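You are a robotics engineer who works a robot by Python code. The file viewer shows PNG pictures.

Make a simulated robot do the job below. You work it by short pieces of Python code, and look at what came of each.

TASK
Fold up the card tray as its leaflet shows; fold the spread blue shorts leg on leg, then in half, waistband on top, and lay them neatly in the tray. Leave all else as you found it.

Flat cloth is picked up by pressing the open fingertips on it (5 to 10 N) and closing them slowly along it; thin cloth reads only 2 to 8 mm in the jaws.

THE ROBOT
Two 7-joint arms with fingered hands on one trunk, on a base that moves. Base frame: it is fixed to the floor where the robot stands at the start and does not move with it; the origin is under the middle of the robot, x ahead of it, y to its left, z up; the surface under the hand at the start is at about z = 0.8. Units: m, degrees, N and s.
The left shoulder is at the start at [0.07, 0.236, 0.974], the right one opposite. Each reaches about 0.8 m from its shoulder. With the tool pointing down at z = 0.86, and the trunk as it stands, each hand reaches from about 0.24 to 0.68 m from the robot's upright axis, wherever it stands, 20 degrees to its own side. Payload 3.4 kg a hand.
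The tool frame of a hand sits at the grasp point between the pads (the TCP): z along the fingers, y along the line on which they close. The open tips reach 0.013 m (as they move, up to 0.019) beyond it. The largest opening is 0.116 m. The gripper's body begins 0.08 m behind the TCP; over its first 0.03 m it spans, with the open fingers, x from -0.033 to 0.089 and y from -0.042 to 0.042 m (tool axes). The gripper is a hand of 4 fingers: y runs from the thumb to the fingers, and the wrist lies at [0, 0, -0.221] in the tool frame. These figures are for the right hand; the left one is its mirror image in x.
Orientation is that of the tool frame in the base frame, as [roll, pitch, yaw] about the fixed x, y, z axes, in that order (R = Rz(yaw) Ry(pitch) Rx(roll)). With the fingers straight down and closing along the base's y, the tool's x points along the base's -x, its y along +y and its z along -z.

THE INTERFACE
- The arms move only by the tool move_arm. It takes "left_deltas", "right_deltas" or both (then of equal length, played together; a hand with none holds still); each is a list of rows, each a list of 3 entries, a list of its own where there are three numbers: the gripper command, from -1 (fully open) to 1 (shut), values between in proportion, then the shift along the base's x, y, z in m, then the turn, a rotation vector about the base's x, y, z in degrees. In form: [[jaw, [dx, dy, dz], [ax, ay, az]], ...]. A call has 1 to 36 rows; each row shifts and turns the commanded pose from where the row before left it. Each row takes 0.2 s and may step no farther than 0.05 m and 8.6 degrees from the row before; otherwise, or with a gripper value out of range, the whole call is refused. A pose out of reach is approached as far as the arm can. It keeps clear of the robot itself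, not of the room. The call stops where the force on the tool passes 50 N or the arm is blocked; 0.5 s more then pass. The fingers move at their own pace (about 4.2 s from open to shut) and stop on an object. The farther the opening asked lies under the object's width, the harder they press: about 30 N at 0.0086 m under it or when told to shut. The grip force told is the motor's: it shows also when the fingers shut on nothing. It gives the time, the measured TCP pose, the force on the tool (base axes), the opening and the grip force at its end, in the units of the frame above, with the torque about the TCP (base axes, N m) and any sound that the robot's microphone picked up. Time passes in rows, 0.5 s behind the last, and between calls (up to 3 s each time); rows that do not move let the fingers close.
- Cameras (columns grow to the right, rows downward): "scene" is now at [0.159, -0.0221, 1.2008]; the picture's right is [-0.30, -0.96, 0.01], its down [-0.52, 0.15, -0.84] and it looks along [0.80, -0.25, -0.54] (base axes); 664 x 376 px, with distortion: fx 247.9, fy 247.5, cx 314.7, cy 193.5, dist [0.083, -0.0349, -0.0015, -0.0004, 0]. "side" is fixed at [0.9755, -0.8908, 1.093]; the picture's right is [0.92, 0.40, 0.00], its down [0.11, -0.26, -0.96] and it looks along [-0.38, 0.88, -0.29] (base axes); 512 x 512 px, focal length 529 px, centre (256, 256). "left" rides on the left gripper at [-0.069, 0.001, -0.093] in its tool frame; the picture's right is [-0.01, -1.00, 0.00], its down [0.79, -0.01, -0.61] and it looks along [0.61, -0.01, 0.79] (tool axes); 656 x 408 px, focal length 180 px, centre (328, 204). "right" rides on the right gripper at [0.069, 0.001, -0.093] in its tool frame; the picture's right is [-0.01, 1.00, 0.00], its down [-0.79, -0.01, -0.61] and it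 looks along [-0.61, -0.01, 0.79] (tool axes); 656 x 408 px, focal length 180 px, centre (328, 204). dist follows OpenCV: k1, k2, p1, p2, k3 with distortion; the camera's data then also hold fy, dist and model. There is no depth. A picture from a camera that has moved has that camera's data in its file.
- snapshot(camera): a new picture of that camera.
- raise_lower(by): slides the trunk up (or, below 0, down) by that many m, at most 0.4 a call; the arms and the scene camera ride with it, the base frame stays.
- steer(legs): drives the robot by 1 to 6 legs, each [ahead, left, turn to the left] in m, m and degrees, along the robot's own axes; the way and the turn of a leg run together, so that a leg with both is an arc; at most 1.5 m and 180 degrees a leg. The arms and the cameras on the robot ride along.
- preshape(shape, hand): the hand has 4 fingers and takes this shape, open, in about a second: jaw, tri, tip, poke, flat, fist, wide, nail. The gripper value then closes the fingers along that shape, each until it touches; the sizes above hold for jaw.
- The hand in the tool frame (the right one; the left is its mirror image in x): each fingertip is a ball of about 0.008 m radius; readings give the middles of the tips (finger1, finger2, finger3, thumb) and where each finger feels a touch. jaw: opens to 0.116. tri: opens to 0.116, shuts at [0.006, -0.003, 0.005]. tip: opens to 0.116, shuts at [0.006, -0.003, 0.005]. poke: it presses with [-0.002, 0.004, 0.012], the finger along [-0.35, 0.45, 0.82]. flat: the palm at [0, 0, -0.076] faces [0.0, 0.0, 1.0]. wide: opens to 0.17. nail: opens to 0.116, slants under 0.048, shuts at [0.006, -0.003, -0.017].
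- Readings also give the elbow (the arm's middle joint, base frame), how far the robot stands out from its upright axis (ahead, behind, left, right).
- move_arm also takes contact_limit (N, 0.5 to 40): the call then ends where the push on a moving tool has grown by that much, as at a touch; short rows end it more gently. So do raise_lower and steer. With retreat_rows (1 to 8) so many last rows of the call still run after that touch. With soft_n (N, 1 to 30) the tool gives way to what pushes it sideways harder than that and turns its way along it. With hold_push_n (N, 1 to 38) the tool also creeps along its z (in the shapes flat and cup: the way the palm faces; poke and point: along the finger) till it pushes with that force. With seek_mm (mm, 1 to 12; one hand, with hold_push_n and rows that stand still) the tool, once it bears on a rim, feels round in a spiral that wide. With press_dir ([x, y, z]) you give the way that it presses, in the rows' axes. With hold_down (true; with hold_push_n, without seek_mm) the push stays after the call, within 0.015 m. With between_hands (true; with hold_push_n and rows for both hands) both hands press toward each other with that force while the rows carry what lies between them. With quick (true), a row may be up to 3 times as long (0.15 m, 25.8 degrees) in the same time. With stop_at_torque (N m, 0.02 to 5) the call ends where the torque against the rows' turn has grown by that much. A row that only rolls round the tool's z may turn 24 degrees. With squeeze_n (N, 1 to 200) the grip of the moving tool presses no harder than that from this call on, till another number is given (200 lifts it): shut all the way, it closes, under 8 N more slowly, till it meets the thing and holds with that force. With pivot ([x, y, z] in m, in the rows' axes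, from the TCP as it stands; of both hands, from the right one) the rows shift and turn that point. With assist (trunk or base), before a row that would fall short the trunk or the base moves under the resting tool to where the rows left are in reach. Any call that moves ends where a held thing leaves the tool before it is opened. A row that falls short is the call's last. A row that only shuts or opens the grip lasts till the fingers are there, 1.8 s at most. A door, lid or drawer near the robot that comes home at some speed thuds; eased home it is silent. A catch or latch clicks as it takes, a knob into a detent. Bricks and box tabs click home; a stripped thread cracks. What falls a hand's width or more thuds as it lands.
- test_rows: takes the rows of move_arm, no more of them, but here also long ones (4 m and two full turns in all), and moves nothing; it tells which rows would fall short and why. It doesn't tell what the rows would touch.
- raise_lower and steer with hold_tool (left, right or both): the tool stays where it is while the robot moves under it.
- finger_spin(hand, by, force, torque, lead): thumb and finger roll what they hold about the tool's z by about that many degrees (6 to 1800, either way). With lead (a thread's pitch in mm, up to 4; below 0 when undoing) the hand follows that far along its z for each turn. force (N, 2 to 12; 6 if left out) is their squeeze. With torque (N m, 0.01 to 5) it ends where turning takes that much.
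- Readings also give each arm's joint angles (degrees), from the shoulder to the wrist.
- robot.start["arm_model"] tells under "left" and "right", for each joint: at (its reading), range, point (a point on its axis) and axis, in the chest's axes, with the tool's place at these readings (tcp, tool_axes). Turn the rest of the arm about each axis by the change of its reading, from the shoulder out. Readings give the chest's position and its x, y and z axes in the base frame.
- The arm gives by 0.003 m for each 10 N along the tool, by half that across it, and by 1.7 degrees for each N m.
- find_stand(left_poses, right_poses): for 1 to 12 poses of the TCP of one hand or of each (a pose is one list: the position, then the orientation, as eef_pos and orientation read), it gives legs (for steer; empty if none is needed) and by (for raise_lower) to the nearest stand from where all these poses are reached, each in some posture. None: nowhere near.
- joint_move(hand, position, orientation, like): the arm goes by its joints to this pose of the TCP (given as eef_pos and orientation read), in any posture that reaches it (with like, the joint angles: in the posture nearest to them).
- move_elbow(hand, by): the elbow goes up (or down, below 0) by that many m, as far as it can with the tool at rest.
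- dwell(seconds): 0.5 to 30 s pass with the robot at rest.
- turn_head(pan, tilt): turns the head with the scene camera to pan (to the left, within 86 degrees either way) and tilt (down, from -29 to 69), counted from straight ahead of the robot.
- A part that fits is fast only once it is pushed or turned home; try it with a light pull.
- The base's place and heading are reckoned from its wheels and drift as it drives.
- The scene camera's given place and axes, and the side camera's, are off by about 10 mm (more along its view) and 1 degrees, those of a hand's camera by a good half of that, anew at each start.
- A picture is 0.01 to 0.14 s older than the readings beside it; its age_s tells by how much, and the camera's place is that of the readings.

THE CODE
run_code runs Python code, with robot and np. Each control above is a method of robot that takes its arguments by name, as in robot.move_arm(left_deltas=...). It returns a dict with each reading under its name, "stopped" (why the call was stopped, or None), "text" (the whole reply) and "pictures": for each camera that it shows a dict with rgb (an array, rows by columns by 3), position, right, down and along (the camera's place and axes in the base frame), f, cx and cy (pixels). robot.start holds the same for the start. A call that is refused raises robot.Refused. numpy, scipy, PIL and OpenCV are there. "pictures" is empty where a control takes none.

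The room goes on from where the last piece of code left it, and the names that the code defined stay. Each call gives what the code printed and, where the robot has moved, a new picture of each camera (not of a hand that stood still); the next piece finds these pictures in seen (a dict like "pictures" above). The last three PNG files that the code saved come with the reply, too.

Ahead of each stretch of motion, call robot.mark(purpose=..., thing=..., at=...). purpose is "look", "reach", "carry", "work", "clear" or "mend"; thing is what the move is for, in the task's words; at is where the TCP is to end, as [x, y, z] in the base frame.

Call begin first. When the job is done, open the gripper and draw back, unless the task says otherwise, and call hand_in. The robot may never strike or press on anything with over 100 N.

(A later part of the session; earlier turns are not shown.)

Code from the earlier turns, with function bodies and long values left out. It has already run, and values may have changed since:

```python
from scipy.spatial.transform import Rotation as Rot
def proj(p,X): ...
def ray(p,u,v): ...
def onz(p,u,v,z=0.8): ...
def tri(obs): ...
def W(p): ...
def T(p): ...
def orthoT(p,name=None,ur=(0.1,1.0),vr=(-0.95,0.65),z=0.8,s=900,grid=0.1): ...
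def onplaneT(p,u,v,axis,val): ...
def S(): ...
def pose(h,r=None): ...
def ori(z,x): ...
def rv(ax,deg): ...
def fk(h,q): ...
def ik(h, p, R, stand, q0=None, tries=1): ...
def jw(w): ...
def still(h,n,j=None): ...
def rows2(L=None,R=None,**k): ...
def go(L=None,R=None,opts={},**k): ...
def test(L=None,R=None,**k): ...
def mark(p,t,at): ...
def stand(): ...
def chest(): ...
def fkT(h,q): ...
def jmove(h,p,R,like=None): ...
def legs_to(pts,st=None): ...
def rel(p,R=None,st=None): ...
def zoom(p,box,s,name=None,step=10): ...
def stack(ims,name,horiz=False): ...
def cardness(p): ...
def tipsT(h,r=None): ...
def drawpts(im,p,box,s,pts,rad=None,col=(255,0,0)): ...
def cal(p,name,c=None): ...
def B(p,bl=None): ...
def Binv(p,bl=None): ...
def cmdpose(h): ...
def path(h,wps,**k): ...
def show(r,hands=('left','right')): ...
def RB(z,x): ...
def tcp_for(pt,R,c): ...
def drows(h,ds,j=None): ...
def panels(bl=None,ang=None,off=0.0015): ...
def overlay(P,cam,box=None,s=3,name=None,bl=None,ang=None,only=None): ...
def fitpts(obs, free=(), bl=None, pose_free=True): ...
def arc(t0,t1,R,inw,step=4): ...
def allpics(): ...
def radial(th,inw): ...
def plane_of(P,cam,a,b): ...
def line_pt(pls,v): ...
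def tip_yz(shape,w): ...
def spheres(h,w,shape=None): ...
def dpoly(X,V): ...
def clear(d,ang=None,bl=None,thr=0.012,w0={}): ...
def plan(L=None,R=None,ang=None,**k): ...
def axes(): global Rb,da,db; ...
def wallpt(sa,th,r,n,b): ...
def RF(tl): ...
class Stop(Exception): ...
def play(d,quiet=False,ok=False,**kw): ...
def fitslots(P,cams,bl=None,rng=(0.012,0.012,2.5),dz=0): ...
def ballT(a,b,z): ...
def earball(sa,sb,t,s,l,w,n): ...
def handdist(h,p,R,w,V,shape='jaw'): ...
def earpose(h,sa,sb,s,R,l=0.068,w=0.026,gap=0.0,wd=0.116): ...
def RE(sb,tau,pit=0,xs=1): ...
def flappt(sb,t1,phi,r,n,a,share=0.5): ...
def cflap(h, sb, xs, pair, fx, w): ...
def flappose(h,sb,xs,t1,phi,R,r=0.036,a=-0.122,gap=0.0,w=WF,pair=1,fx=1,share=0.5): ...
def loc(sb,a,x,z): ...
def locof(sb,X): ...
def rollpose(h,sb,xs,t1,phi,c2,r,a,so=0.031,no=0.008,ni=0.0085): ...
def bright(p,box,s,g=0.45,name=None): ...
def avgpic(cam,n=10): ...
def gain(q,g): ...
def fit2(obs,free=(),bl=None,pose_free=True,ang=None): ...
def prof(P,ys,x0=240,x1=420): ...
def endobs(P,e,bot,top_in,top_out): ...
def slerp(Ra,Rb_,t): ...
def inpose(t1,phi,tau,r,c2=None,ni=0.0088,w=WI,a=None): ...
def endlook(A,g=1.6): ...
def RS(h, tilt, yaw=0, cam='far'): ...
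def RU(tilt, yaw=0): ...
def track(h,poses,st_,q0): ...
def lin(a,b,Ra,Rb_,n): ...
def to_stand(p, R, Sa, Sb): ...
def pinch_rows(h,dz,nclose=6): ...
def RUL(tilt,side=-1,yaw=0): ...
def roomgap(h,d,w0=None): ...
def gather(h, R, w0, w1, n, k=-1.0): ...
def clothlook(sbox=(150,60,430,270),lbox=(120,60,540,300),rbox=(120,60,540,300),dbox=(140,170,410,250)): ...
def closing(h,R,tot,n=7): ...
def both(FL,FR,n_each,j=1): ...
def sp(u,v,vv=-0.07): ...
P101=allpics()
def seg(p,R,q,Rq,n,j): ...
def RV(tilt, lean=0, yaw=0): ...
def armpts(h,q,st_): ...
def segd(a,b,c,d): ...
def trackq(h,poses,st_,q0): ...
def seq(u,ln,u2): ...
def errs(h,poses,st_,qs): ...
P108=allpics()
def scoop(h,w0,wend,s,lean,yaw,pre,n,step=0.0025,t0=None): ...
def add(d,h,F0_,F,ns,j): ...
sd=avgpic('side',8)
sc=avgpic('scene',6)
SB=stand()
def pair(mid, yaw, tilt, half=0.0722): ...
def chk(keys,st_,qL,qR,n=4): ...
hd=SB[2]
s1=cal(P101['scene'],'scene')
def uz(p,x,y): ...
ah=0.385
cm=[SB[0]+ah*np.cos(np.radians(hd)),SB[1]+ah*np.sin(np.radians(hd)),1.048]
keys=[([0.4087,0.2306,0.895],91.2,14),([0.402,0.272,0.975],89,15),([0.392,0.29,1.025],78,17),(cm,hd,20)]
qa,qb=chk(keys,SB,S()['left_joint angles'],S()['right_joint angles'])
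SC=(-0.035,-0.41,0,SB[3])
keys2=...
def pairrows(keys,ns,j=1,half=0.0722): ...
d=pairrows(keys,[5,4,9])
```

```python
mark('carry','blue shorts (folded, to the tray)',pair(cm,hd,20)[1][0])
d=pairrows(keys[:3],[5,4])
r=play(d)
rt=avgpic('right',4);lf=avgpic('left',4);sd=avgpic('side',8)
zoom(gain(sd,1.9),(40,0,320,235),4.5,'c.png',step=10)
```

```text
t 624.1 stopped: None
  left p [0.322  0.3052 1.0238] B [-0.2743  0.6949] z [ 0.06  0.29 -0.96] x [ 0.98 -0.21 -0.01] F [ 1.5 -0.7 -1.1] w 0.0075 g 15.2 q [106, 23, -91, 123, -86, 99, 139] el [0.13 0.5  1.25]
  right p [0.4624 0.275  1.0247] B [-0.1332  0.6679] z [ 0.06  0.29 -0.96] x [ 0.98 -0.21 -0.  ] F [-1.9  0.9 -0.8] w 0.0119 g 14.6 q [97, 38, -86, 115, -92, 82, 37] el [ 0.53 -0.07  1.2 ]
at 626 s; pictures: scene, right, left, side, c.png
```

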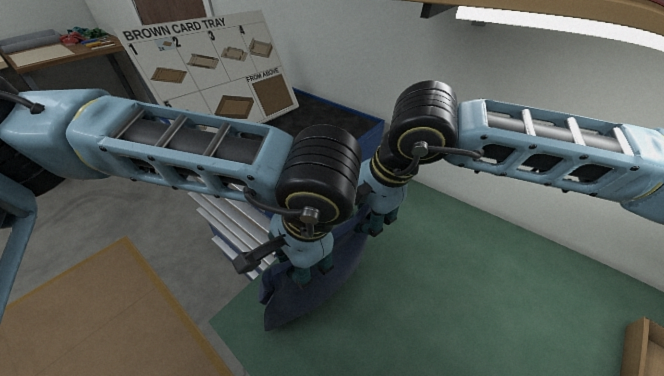

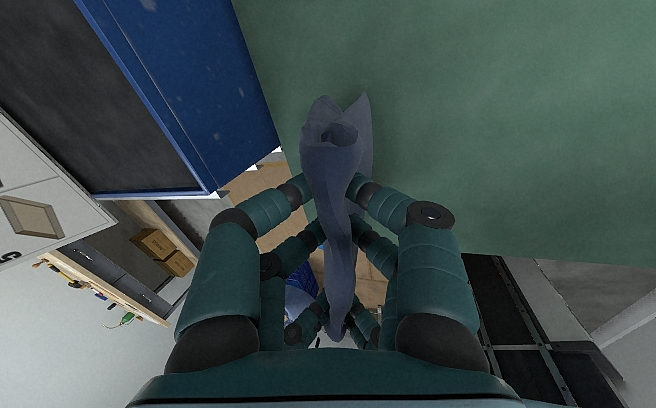

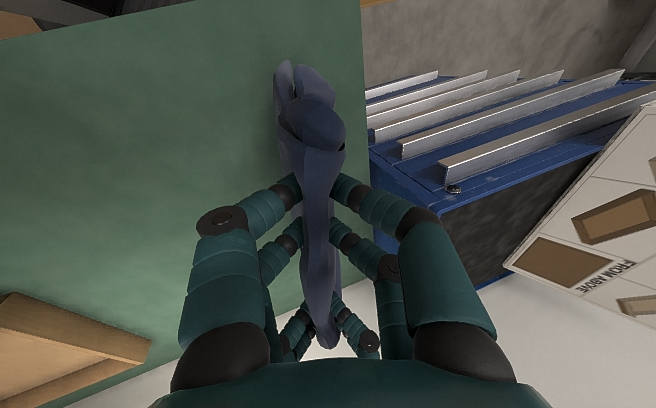

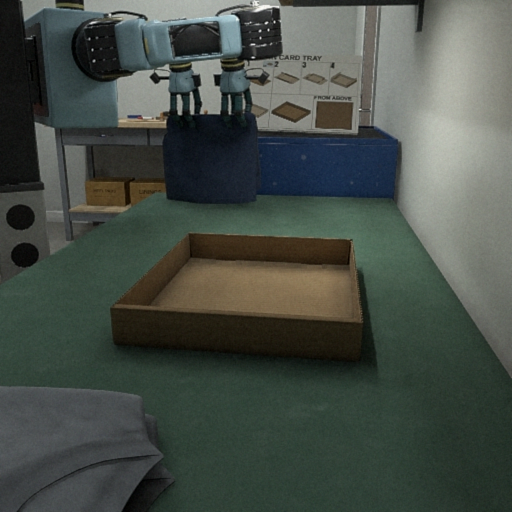

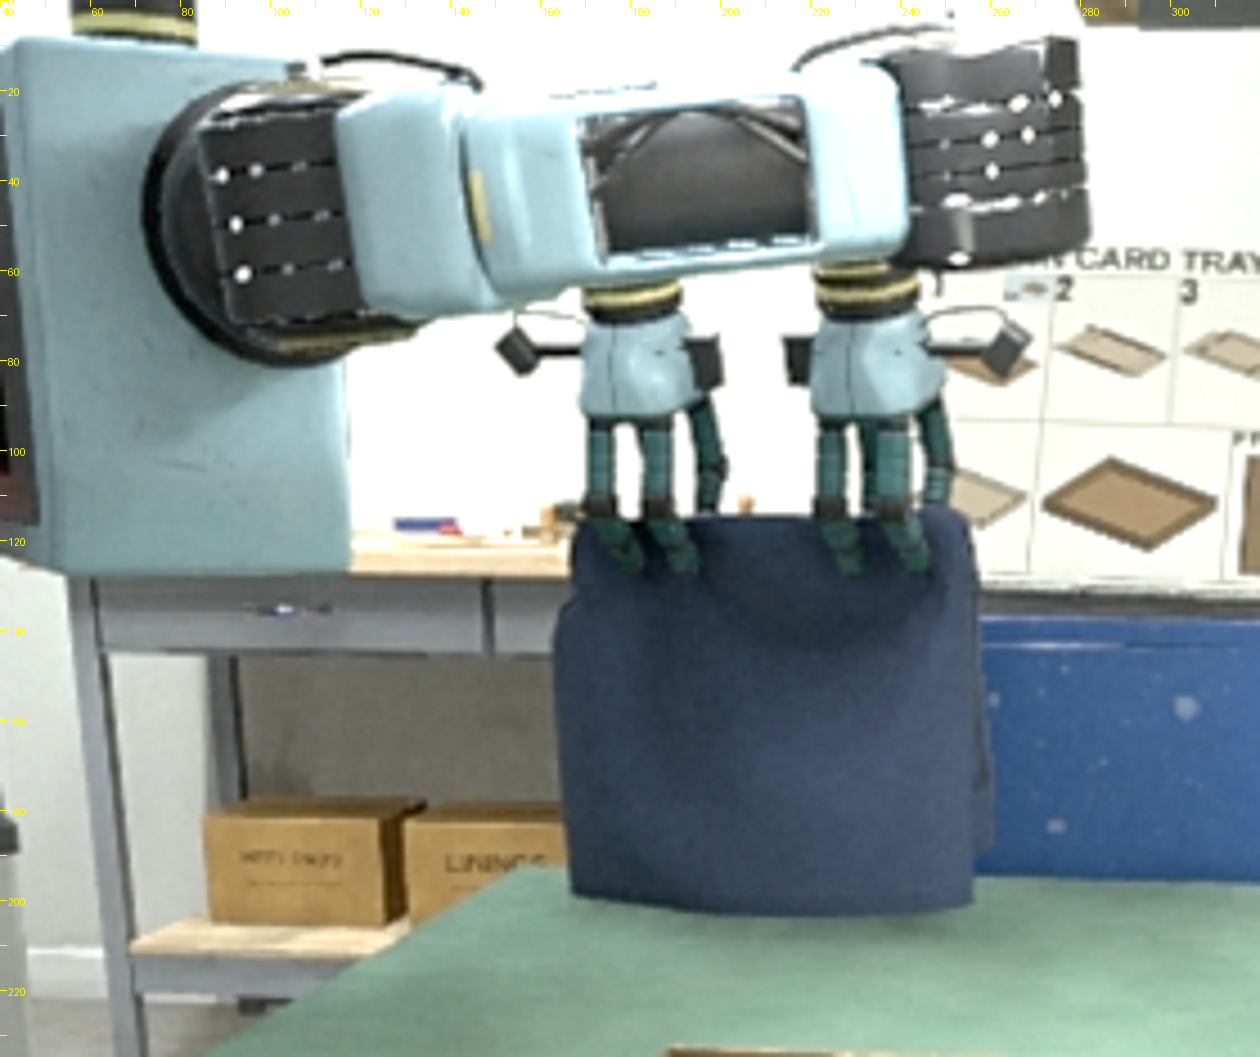

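```python
k0=([0.392,0.29,1.025],78,17)
for ah,z,tl in[(0.385,1.04,20),(0.41,1.04,20),(0.41,1.04,28),(0.40,1.038,24)]:
    cm=[SB[0]+ah*np.cos(np.radians(hd)),SB[1]+ah*np.sin(np.radians(hd)),z]
    print(ah,z,tl,np.round(cm,3));chk([k0,(cm,hd,tl)],SB,S()['left_joint angles'],S()['right_joint angles'],n=6)
print([np.round(onplaneT(sd,x,y,1,vv),3) for x,y,vv in[(167,199,0.32),(210,203,0.29),(256,201,0.26),(260,188,0.29),(163,145,0.32)]])
```

```text
0.385 1.04 20 [0.364 0.281 1.04 ]
L 0.0 14 R 0.0 14
  L el [0.07 0.53 1.24] wr [0.26 0.29 1.25] [105  37 -89 130 -94  91  94] | R el [ 0.53 -0.07  1.23] wr [0.35 0.18 1.25] [102  37 -86 130 -95  94  93]
0.41 1.04 20 [0.384 0.297 1.04 ]
L 0.0 17 R 0.0 18
  L el [0.07 0.53 1.24] wr [0.28 0.31 1.25] [105  36 -90 125 -95  90  89] | R el [ 0.53 -0.06  1.23] wr [0.37 0.19 1.25] [102  37 -87 126 -96  93  89]
0.41 1.04 28 [0.384 0.297 1.04 ]
L 0.0 13 R 0.0 12
  L el [0.07 0.53 1.25] wr [0.26 0.29 1.24] [ 107   36  -93  131 -102   88   95] | R el [ 0.53 -0.07  1.22] wr [0.35 0.18 1.24] [ 101   37  -88  132 -105   93   94]
0.4 1.038 24 [0.376 0.291 1.038]
L 0.0 14 R 0.0 13
  L el [0.07 0.53 1.25] wr [0.26 0.29 1.24] [106  37 -91 130 -98  89  94] | R el [ 0.53 -0.07  1.22] wr [0.35 0.18 1.24] [ 102   37  -87  131 -100   93   93]
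[array([0.245, 0.32 , 0.807]), array([0.376, 0.29 , 0.804]), array([0.508, 0.26 , 0.819]), array([0.515, 0.29 , 0.849]), array([0.241, 0.32 , 0.958])]
at 626 s; pictures: none, as the robot has not moved
```

```python
ah=0.40;cm=[SB[0]+ah*np.cos(np.radians(hd)),SB[1]+ah*np.sin(np.radians(hd)),1.042]
d=pairrows([k0,([0.388,0.29,1.04],68,19),(cm,hd,22)],[3,7])
print(robot.test_rows(**d)['text'].split('\n')[0])
mark('carry','blue shorts (folded, to the tray)',[0.36,-0.482,1.042])
r=play(d)
r=robot.steer(legs=legs_to([(-0.055,-0.10,10),(-0.04,-0.41,0)]));show(r);print(stand())
P114=allpics()
rt=avgpic('right',4);lf=avgpic('left',4);sd=avgpic('side',8);sc=avgpic('scene',8)
zoom(gain(sd,1.5),(0,60,400,380),3,'c.png',step=20)
```

```text
every row is in reach
t 628.6 stopped: None
  left p [0.3325 0.3471 1.0417] B [-0.2647  0.737 ] z [ 0.29  0.23 -0.93] x [ 0.61 -0.79  0.  ] F [ 0.5 -2.4 -0.7] w 0.0075 g 14.6 q [106, 39, -88, 132, -96, 91, 94] el [0.06 0.53 1.24]
  right p [0.4196 0.2338 1.0419] B [-0.1751  0.6258] z [ 0.3   0.23 -0.93] x [ 0.61 -0.79  0.  ] F [-1.6  1.3 -0.4] w 0.0102 g 15.5 q [102, 34, -86, 130, -98, 95, 95] el [ 0.53 -0.06  1.23]
t 632.9 stopped: None
  left p [ 0.3593 -0.3361  1.0418] B [-0.2228  0.0546] z [ 0.37  0.   -0.93] x [ 0. -1.  0.] F [-1.  -1.9 -0.6] w 0.0075 g 15.0 q [105, 37, -89, 130, -96, 91, 93] el [ 0.26 -0.03  1.24]
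  right p [ 0.3592 -0.4789  1.0421] B [-0.2198 -0.0882] z [ 0.37 -0.   -0.93] x [-0. -1.  0.] F [-0.5  1.8 -0.5] w 0.0105 g 15.3 q [102, 36, -86, 129, -98, 94, 93] el [ 0.26 -0.78  1.23]
(np.float64(-0.03709175448824742), np.float64(-0.4058909234621829), np.float64(-0.5), 1.1792)
at 636 s; pictures: scene, right, left, side, c.png
```

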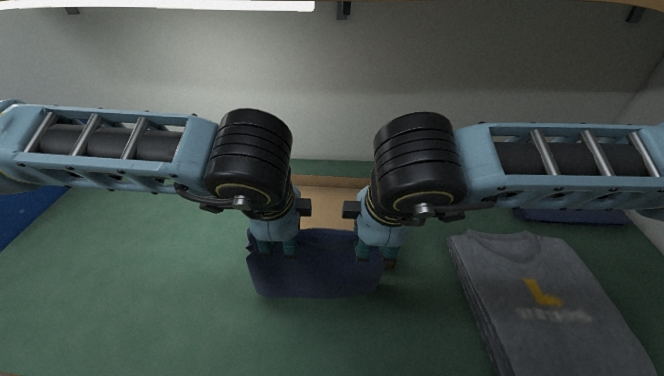

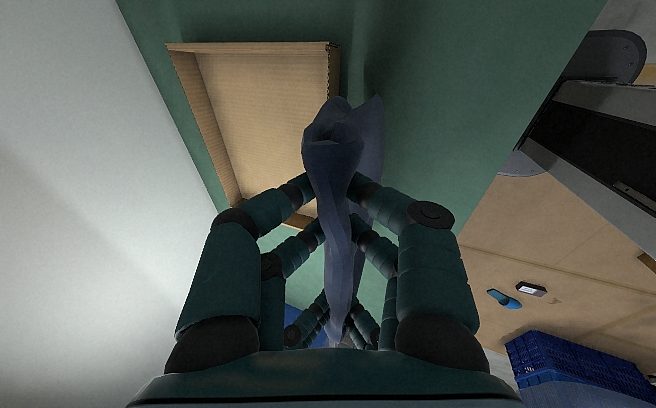

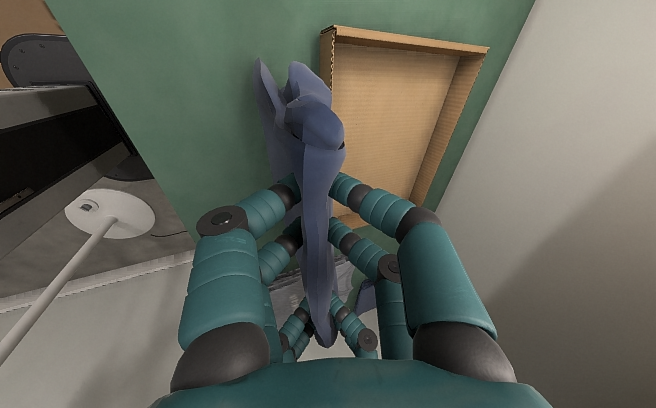

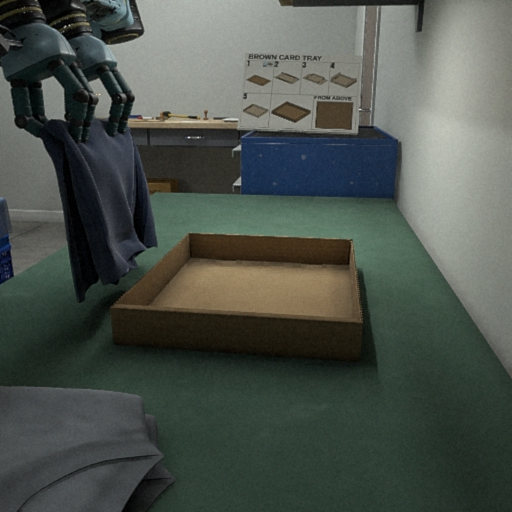

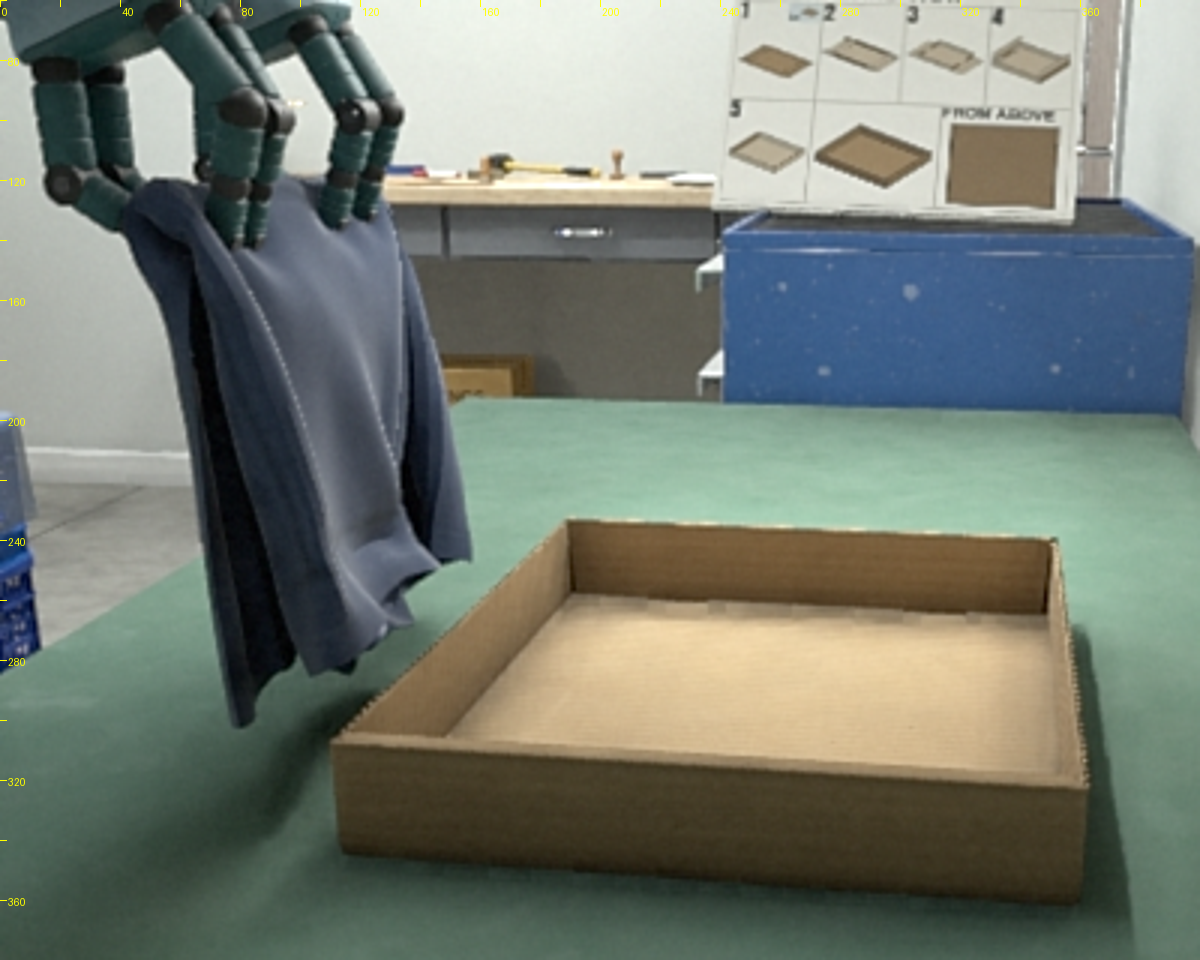

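```python
stack([zoom(gain(lf,1.8),(240,10,510,240),2.6,step=10),zoom(gain(rt,1.6),(150,25,410,245),2.7,step=10)],'a.png',True)
zoom(gain(sc,2.3),(230,165,410,310),7,'b.png',step=10)
stack([orthoT(gain(lf,1.6),None,(0.38,0.78),(-0.62,-0.17),z=0.85,s=1500,grid=0.05),orthoT(gain(rt,1.4),None,(0.38,0.78),(-0.62,-0.17),z=0.85,s=1500,grid=0.05)],'c.png',True)
```

```text
at 636 s; pictures: a.png, b.png, c.png
```

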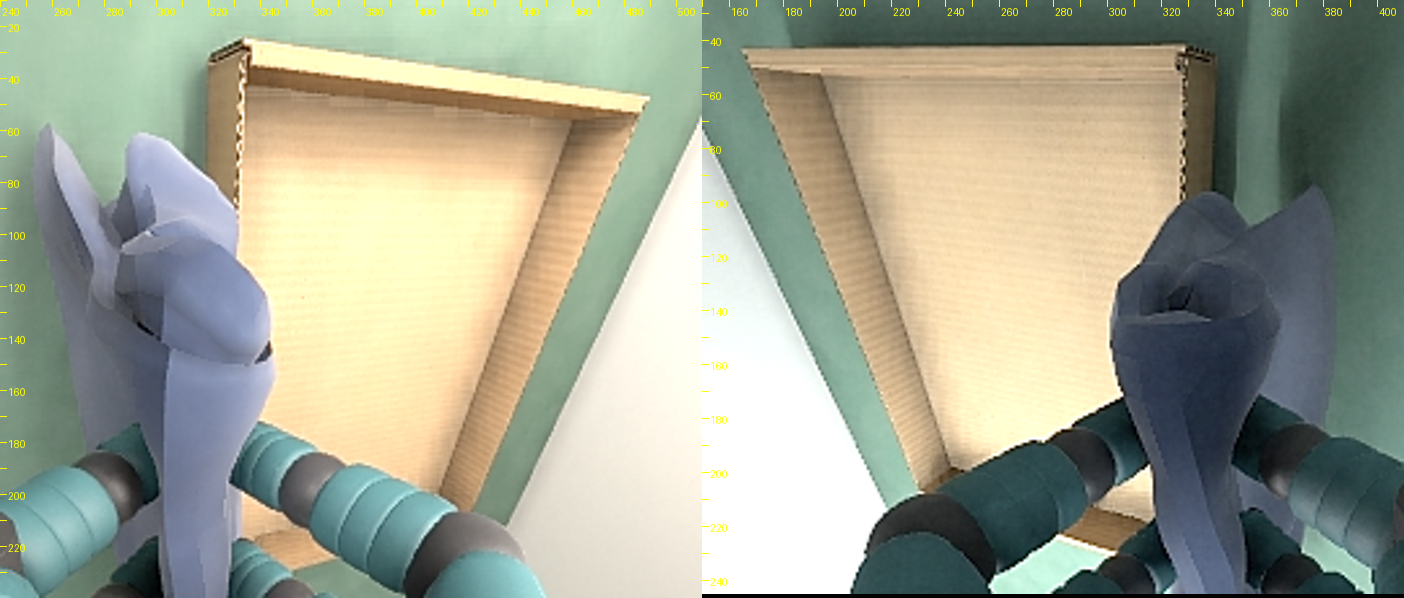

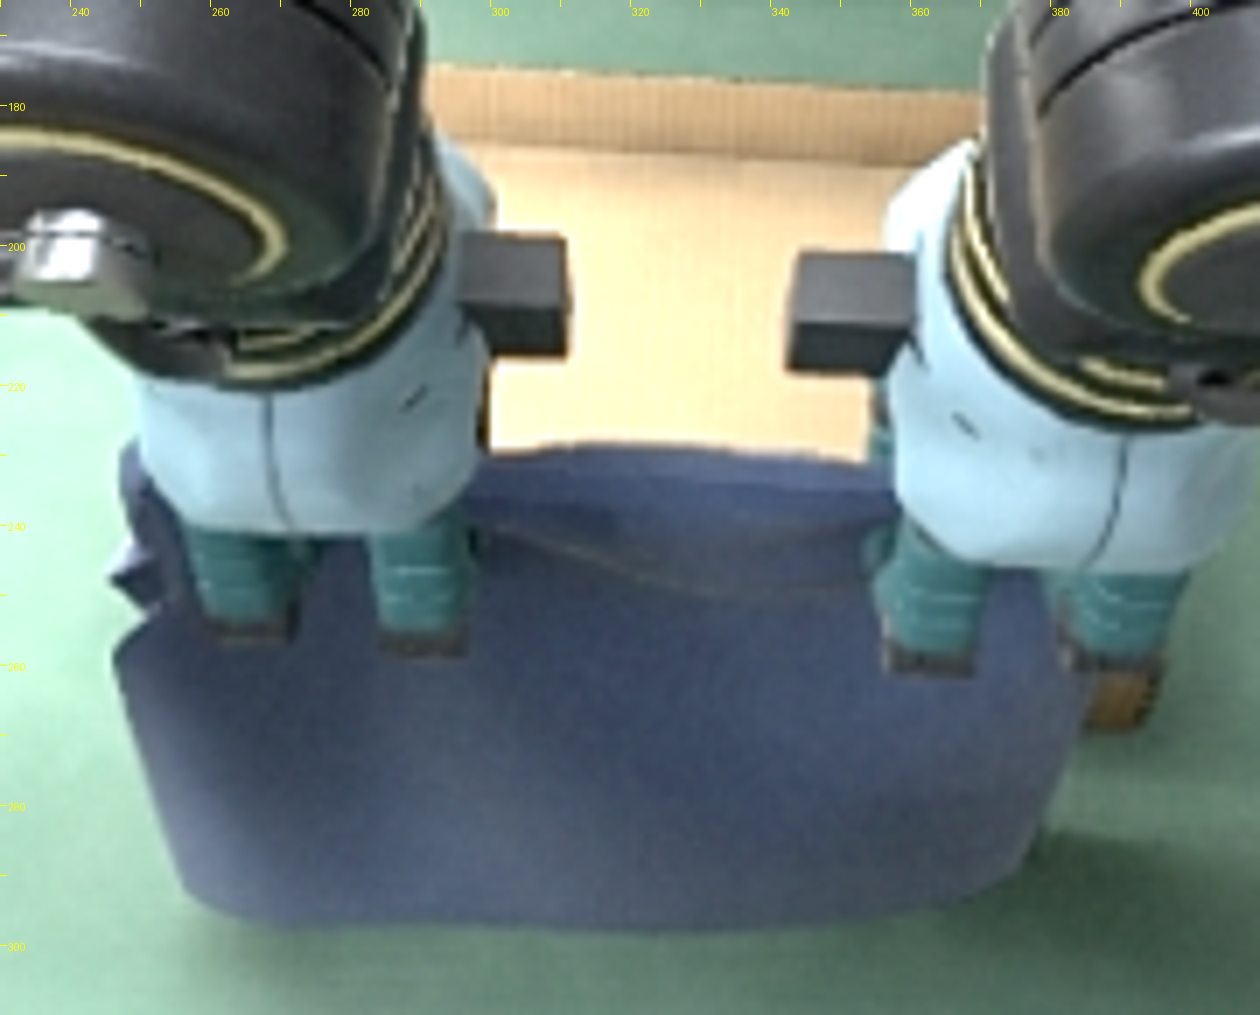

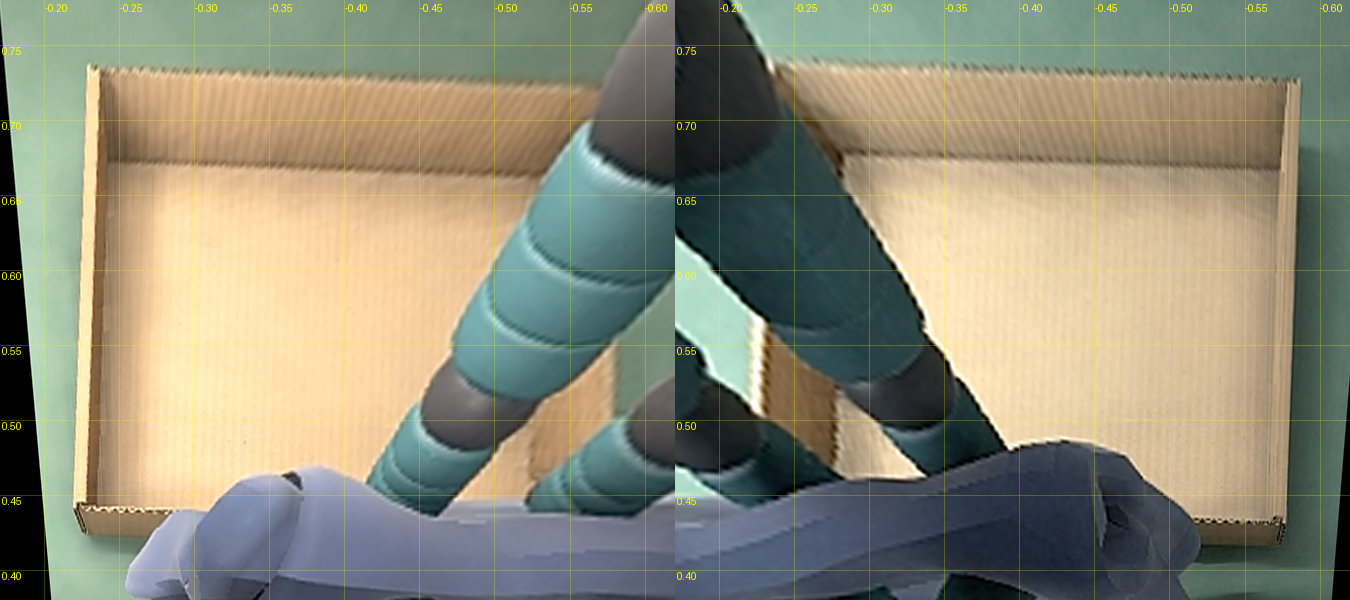

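```python
TC=np.array([0.583,-0.403]);TY=-1.6
def traygap(h,d,w0=None,start=None):
    pp_,RR_=start or cmdpose(h);w=S()[h+'_grip_width'] if w0 is None else w0;out=[]
    for j,dp,dr in d[h+'_deltas']:
        pp_=pp_+T(dp);RR_=Rot.from_rotvec(np.radians(T(dr))).as_matrix()@RR_;w+=np.clip(max((1-j)*0.058,0.008)-w,-.0056,.0056);s_=spheres(h,w);X=pp_+s_[:,:3]@RR_.T
        Y=(X-[*TC,0])@rv([0,0,1],TY);g=9
        for c,hw in(((-0.148,0),(0.002,0.18)),((0.148,0),(0.002,0.18)),((0,0.1755),(0.15,0.0045)),((0,-0.1755),(0.15,0.0045))):
            q=np.maximum(0,np.c_[np.abs(Y[:,:2]-c)-hw,Y[:,2]-0.851]);g=min(g,(np.linalg.norm(q,axis=1)-s_[:,3]).min())
        sh=(np.linalg.norm(np.maximum(0,np.c_[0.555-X[:,0],1.30-X[:,2]]),axis=1)-s_[:,3]-0.01).min()
        out.append((g,sh,(X[:,2]-s_[:,3]).min()-0.8035))
    out=np.array(out);return np.round(out.min(0),3),out.argmin(0)
def vm(u): return -0.423+(u-0.583)*np.tan(np.radians(TY))
m0=(cmdpose('left')[0]+cmdpose('right')[0])/2
kin=[(m0,0,22),([0.372,-0.412,1.085],-0.5,24),([0.42,vm(0.42),1.10],TY,27),([0.52,vm(0.52),1.095],TY,33),([0.62,vm(0.62),1.055],TY,38),([0.66,vm(0.66),1.036],TY,38),([0.70,vm(0.70),1.032],TY,38)]
d=pairrows(kin,[3,2,4,4,3,4])
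print(robot.test_rows(**d)['text'].split('\n')[0],traygap('left',d),traygap('right',d))
chk(kin,stand(),S()['left_joint angles'],S()['right_joint angles'],n=2);
```

```text
every row is in reach (array([0.167, 0.032, 0.211]), array([19, 17, 19])) (array([0.167, 0.033, 0.211]), array([19, 17, 19]))
L 0.0 16 R 0.0 16
  L el [ 0.27 -0.04  1.26] wr [ 0.28 -0.34  1.29] [109  36 -85 125 -92  93  90] | R el [ 0.26 -0.78  1.24] wr [ 0.28 -0.48  1.29] [105  37 -82 126 -93  96  89]
  L el [ 0.27 -0.05  1.26] wr [ 0.32 -0.34  1.3 ] [109  33 -86 117 -96  91  82] | R el [ 0.26 -0.78  1.24] wr [ 0.32 -0.49  1.3 ] [106  36 -83 119 -97  95  82]
  L el [ 0.28 -0.07  1.25] wr [ 0.4  -0.35  1.28] [ 106   29  -91  100 -106   83   71] | R el [ 0.27 -0.76  1.24] wr [ 0.4  -0.49  1.28] [ 104   32  -88  102 -108   87   71]
  L el [ 0.3  -0.1   1.22] wr [ 0.49 -0.35  1.23] [ 100   20  -95   78 -113   70   63] | R el [ 0.29 -0.73  1.21] wr [ 0.48 -0.49  1.23] [  98   24  -92   82 -116   73   63]
  L el [ 0.31 -0.13  1.21] wr [ 0.53 -0.35  1.21] [  96   14  -95   64 -113   66   55] | R el [ 0.3 -0.7  1.2] wr [ 0.52 -0.49  1.21] [  95   19  -93   68 -116   68   56]
  L el [ 0.31 -0.18  1.2 ] wr [ 0.57 -0.35  1.21] [  94    4  -94   43 -109   62   44] | R el [ 0.31 -0.66  1.19] wr [ 0.56 -0.49  1.21] [  93   10  -92   50 -113   64   46]
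at 636 s; pictures: scene, side
```

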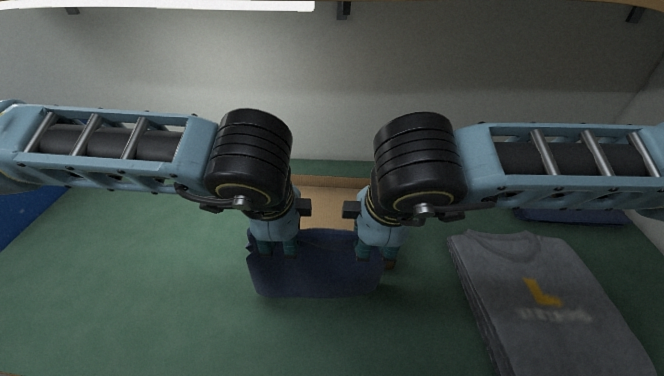

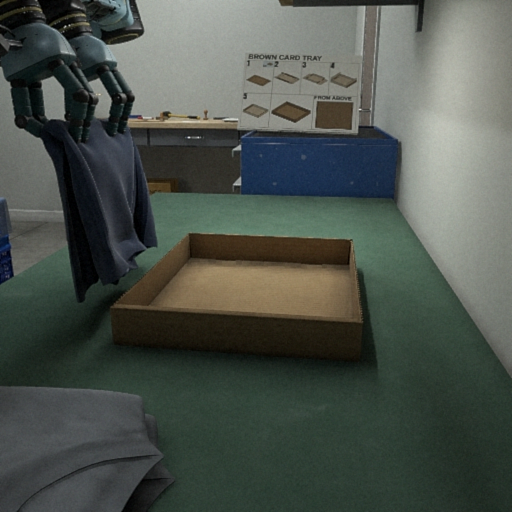

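```python
d=pairrows(kin[:-1],[4,3,4,4,4])
mark('carry','blue shorts (folded, into the tray)',pair([0.512,vm(0.512),0.858],TY,25)[1][0])
r=play(d)
P115=allpics()
rt=avgpic('right',4);lf=avgpic('left',4);sd=avgpic('side',8);sc=avgpic('scene',8)
zoom(gain(sd,1.6),(100,90,400,370),3.6,'c.png',step=10)
stack([zoom(gain(lf,1.8),(120,0,420,260),2.3,step=10),zoom(gain(rt,1.7),(240,0,540,260),2.3,step=10)],'a.png',True)
zoom(gain(sc,2.0),(240,90,420,280),5,'b.png',step=10)
```

```text
t 639.9 stopped: None
  left p [ 0.6616 -0.3532  1.0351] B [0.0798 0.0443] z [ 0.61 -0.02 -0.79] x [-0.03 -1.    0.  ] F [-2.3 -2.5 -0.3] w 0.0075 g 15.2 q [96, 14, -94, 65, -114, 66, 55] el [ 0.3  -0.13  1.2 ]
  right p [ 0.6579 -0.4958  1.035 ] B [ 0.0793 -0.0984] z [ 0.61 -0.01 -0.79] x [-0.03 -1.   -0.  ] F [-0.7  2.  -0.7] w 0.0099 g 14.6 q [95, 18, -91, 69, -117, 69, 57] el [ 0.3  -0.71  1.2 ]
at 643 s; pictures: scene, right, left, side, c.png, a.png, b.png
```

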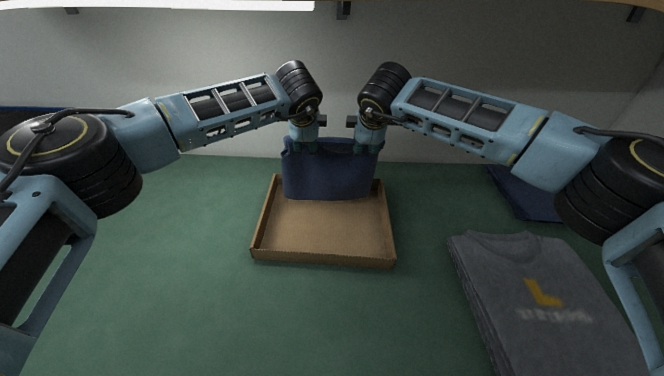

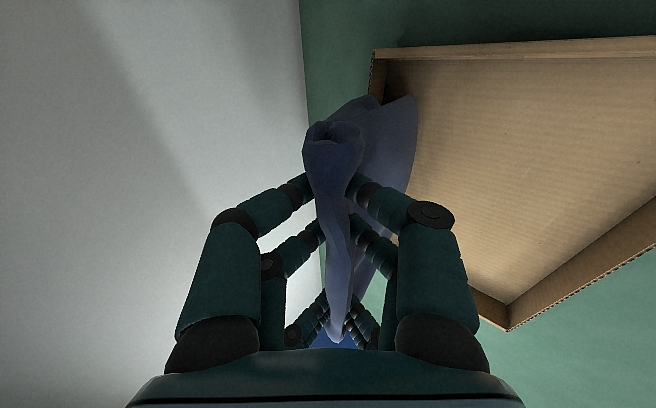

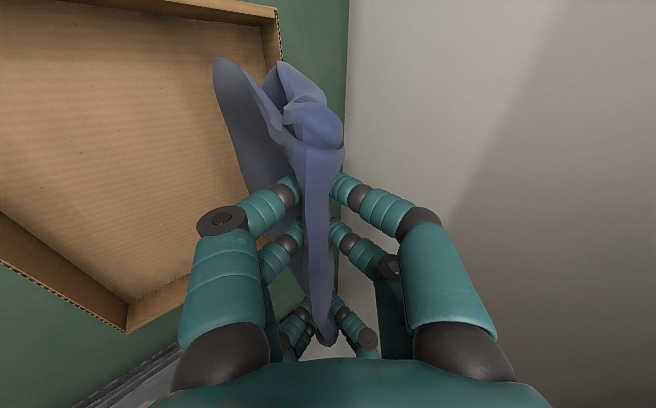

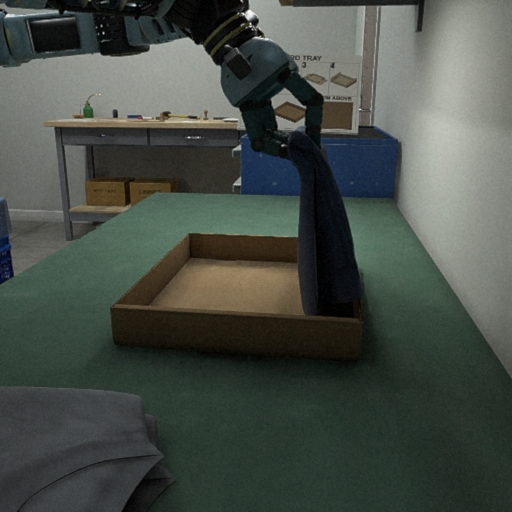

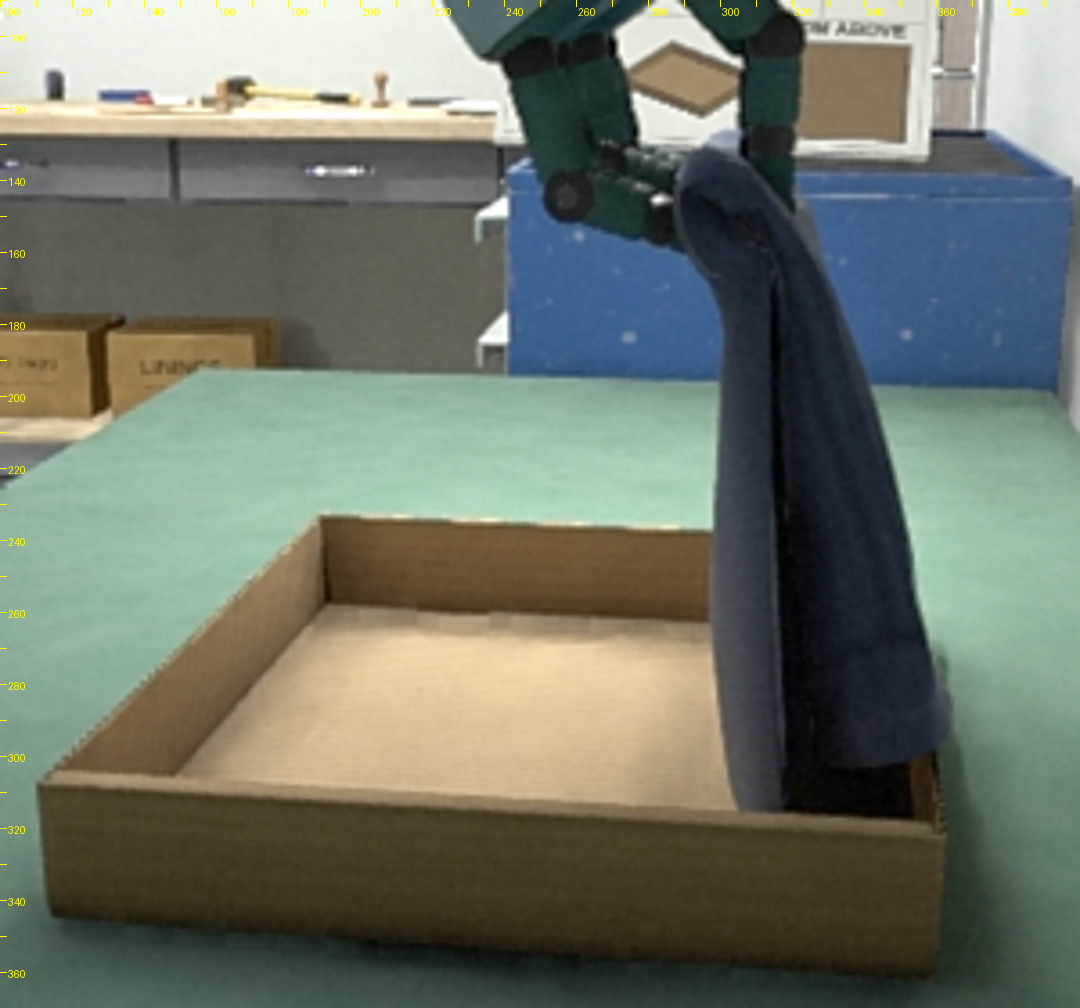

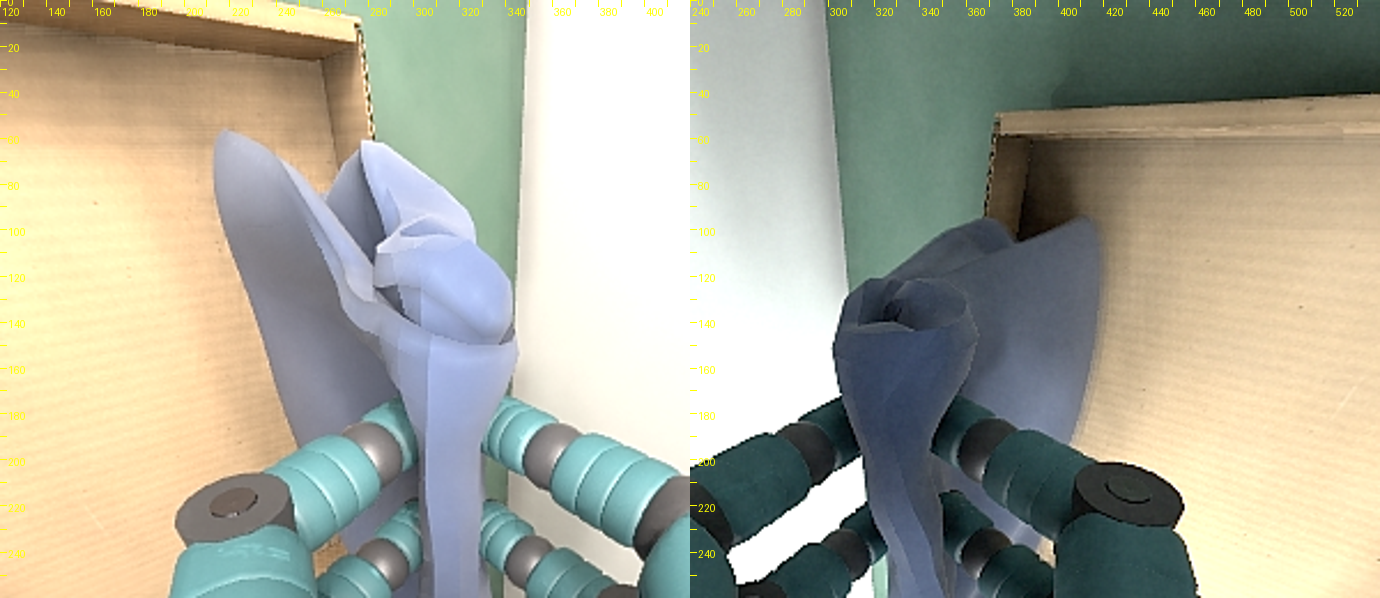

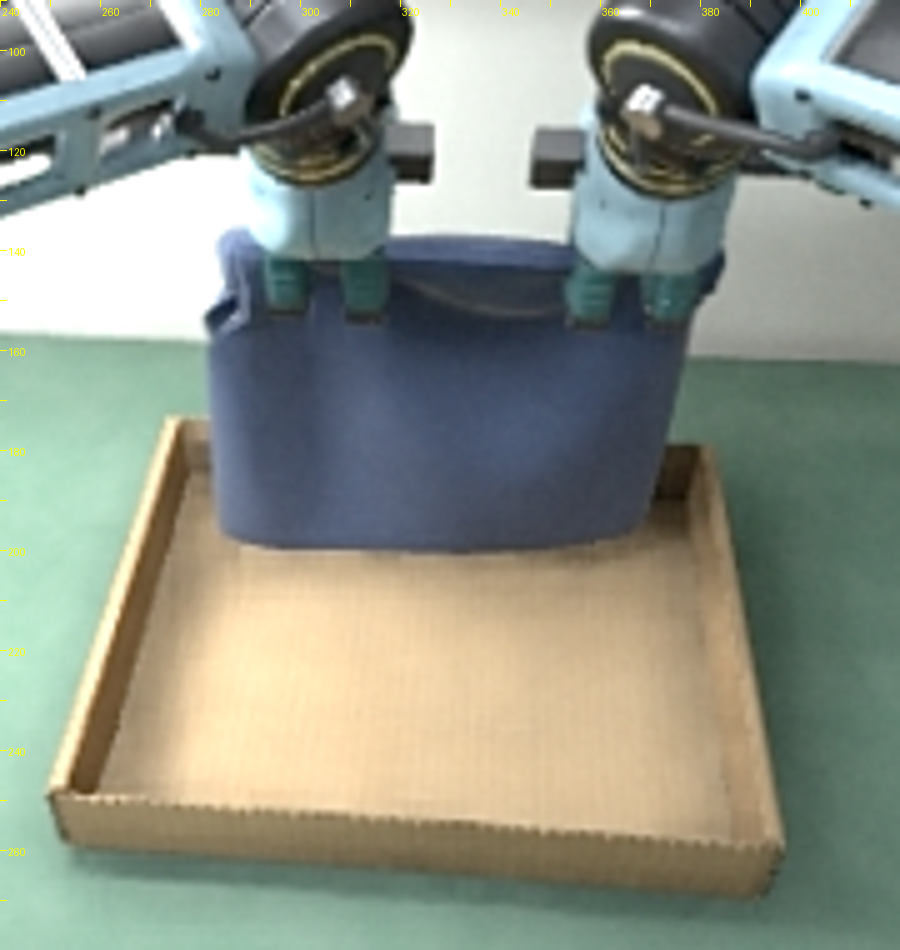

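```python
print('hem',[np.round(onplaneT(sc,x,y,2,0.812),3) for x,y in[(284,196),(300,199),(330,199.5),(360,198),(368,193)]])
print('hem L',T(tri([(sc,284,195),(lf,219,57)])[0]),tri([(sc,284,195),(lf,219,57)])[1],'hem R',T(tri([(sc,368.5,192),(rt,411,96)])[0]),tri([(sc,368.5,192),(rt,411,96)])[1])
print('band R',T(tri([(sd,335,302),(rt,369,96)])[0]),tri([(sd,335,302),(rt,369,96)])[1],'band tip',onplaneT(sd,364,290,1,-0.47))
print('tray',[np.round(onplaneT(sc,x,y,2,0.85),3) for x,y in[(276,173.5),(379,179),(253,248),(392,258.5)]])
m0=(cmdpose('left')[0]+cmdpose('right')[0])/2
kl=[(m0,TY,38),([0.688,vm(0.688),1.031],TY,37),([0.668,vm(0.668),1.012],TY,36),([0.62,vm(0.62),0.971],TY,34),([0.556,vm(0.556),0.908],TY,30),([0.515,vm(0.515),0.86],TY,26)]
d=pairrows(kl,[3,3,4,5,5])
print(robot.test_rows(**d)['text'].split('\n')[0],traygap('left',d),traygap('right',d))
```

```text
hem [array([ 0.671, -0.269,  0.812]), array([ 0.66 , -0.322,  0.812]), array([ 0.662, -0.418,  0.812]), array([ 0.673, -0.515,  0.812]), array([ 0.697, -0.543,  0.812])]
hem L [ 0.6737 -0.2686  0.8136] [array([ 0., -0.]), array([-0., -0.])] hem R [ 0.6745 -0.5386  0.8382] [array([0.2, 0.1]), array([-0.4,  0.6])]
band R [ 0.7059 -0.5426  0.8652] [array([ 8.3, -4. ]), array([ 9. , -1.6])] band tip [ 0.7364 -0.47    0.8494]
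tray [array([ 0.738, -0.236,  0.85 ]), array([ 0.725, -0.575,  0.85 ]), array([ 0.447, -0.227,  0.85 ]), array([ 0.434, -0.567,  0.85 ])]
every row is in reach (array([0.023, 0.032, 0.04 ]), array([19,  1, 19])) (array([0.023, 0.033, 0.04 ]), array([19,  2, 19]))
at 643 s; pictures: scene, side
```

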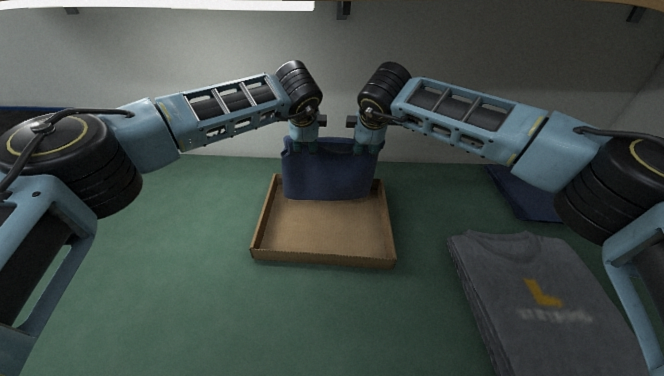

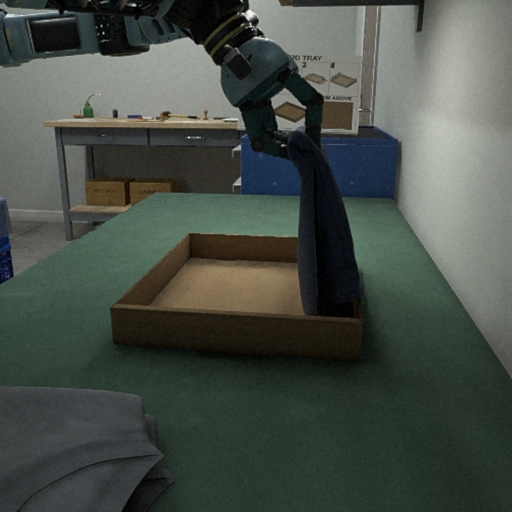

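```python
kl=[(m0,TY,38),([0.693,vm(0.693),1.033],TY,37),([0.674,vm(0.674),1.012],TY,36),([0.624,vm(0.624),0.971],TY,34),([0.559,vm(0.559),0.908],TY,30),([0.517,vm(0.517),0.86],TY,26)]
d=pairrows(kl,[3,3,4,5,5])
print(robot.test_rows(**d)['text'].split('\n')[0])
mark('carry','blue shorts (folded, into the tray)',pair(kl[-1][0],TY,26)[1][0])
r=play(d)
P116=allpics()
rt=avgpic('right',4);lf=avgpic('left',4);sd=avgpic('side',8);sc=avgpic('scene',8)
zoom(gain(sd,1.6),(100,180,400,370),3.6,'c.png',step=10)
stack([zoom(gain(lf,1.8),(180,0,600,340),1.7,step=20),zoom(gain(rt,1.7),(60,0,480,340),1.7,step=20)],'a.png',True)
zoom(gain(sc,2.0),(240,160,420,280),6,'b.png',step=10)
```

```text
every row is in reach
t 647.2 stopped: None
  left p [ 0.5173 -0.35    0.8604] B [-0.0646  0.0442] z [ 0.45 -0.01 -0.89] x [-0.02 -1.   -0.  ] F [-1.2 -1.9  0.3] w 0.0075 g 14.4 q [83, 25, -103, 94, -124, 67, 78] el [ 0.29 -0.08  1.14]
  right p [ 0.5143 -0.4925  0.861 ] B [-0.0644 -0.0983] z [ 0.44 -0.01 -0.9 ] x [-0.03 -1.    0.  ] F [-0.4  1.4  0.7] w 0.0099 g 15.1 q [81, 29, -101, 96, -126, 69, 78] el [ 0.28 -0.75  1.14]
at 648 s; pictures: scene, right, left, side, c.png, a.png, b.png
```

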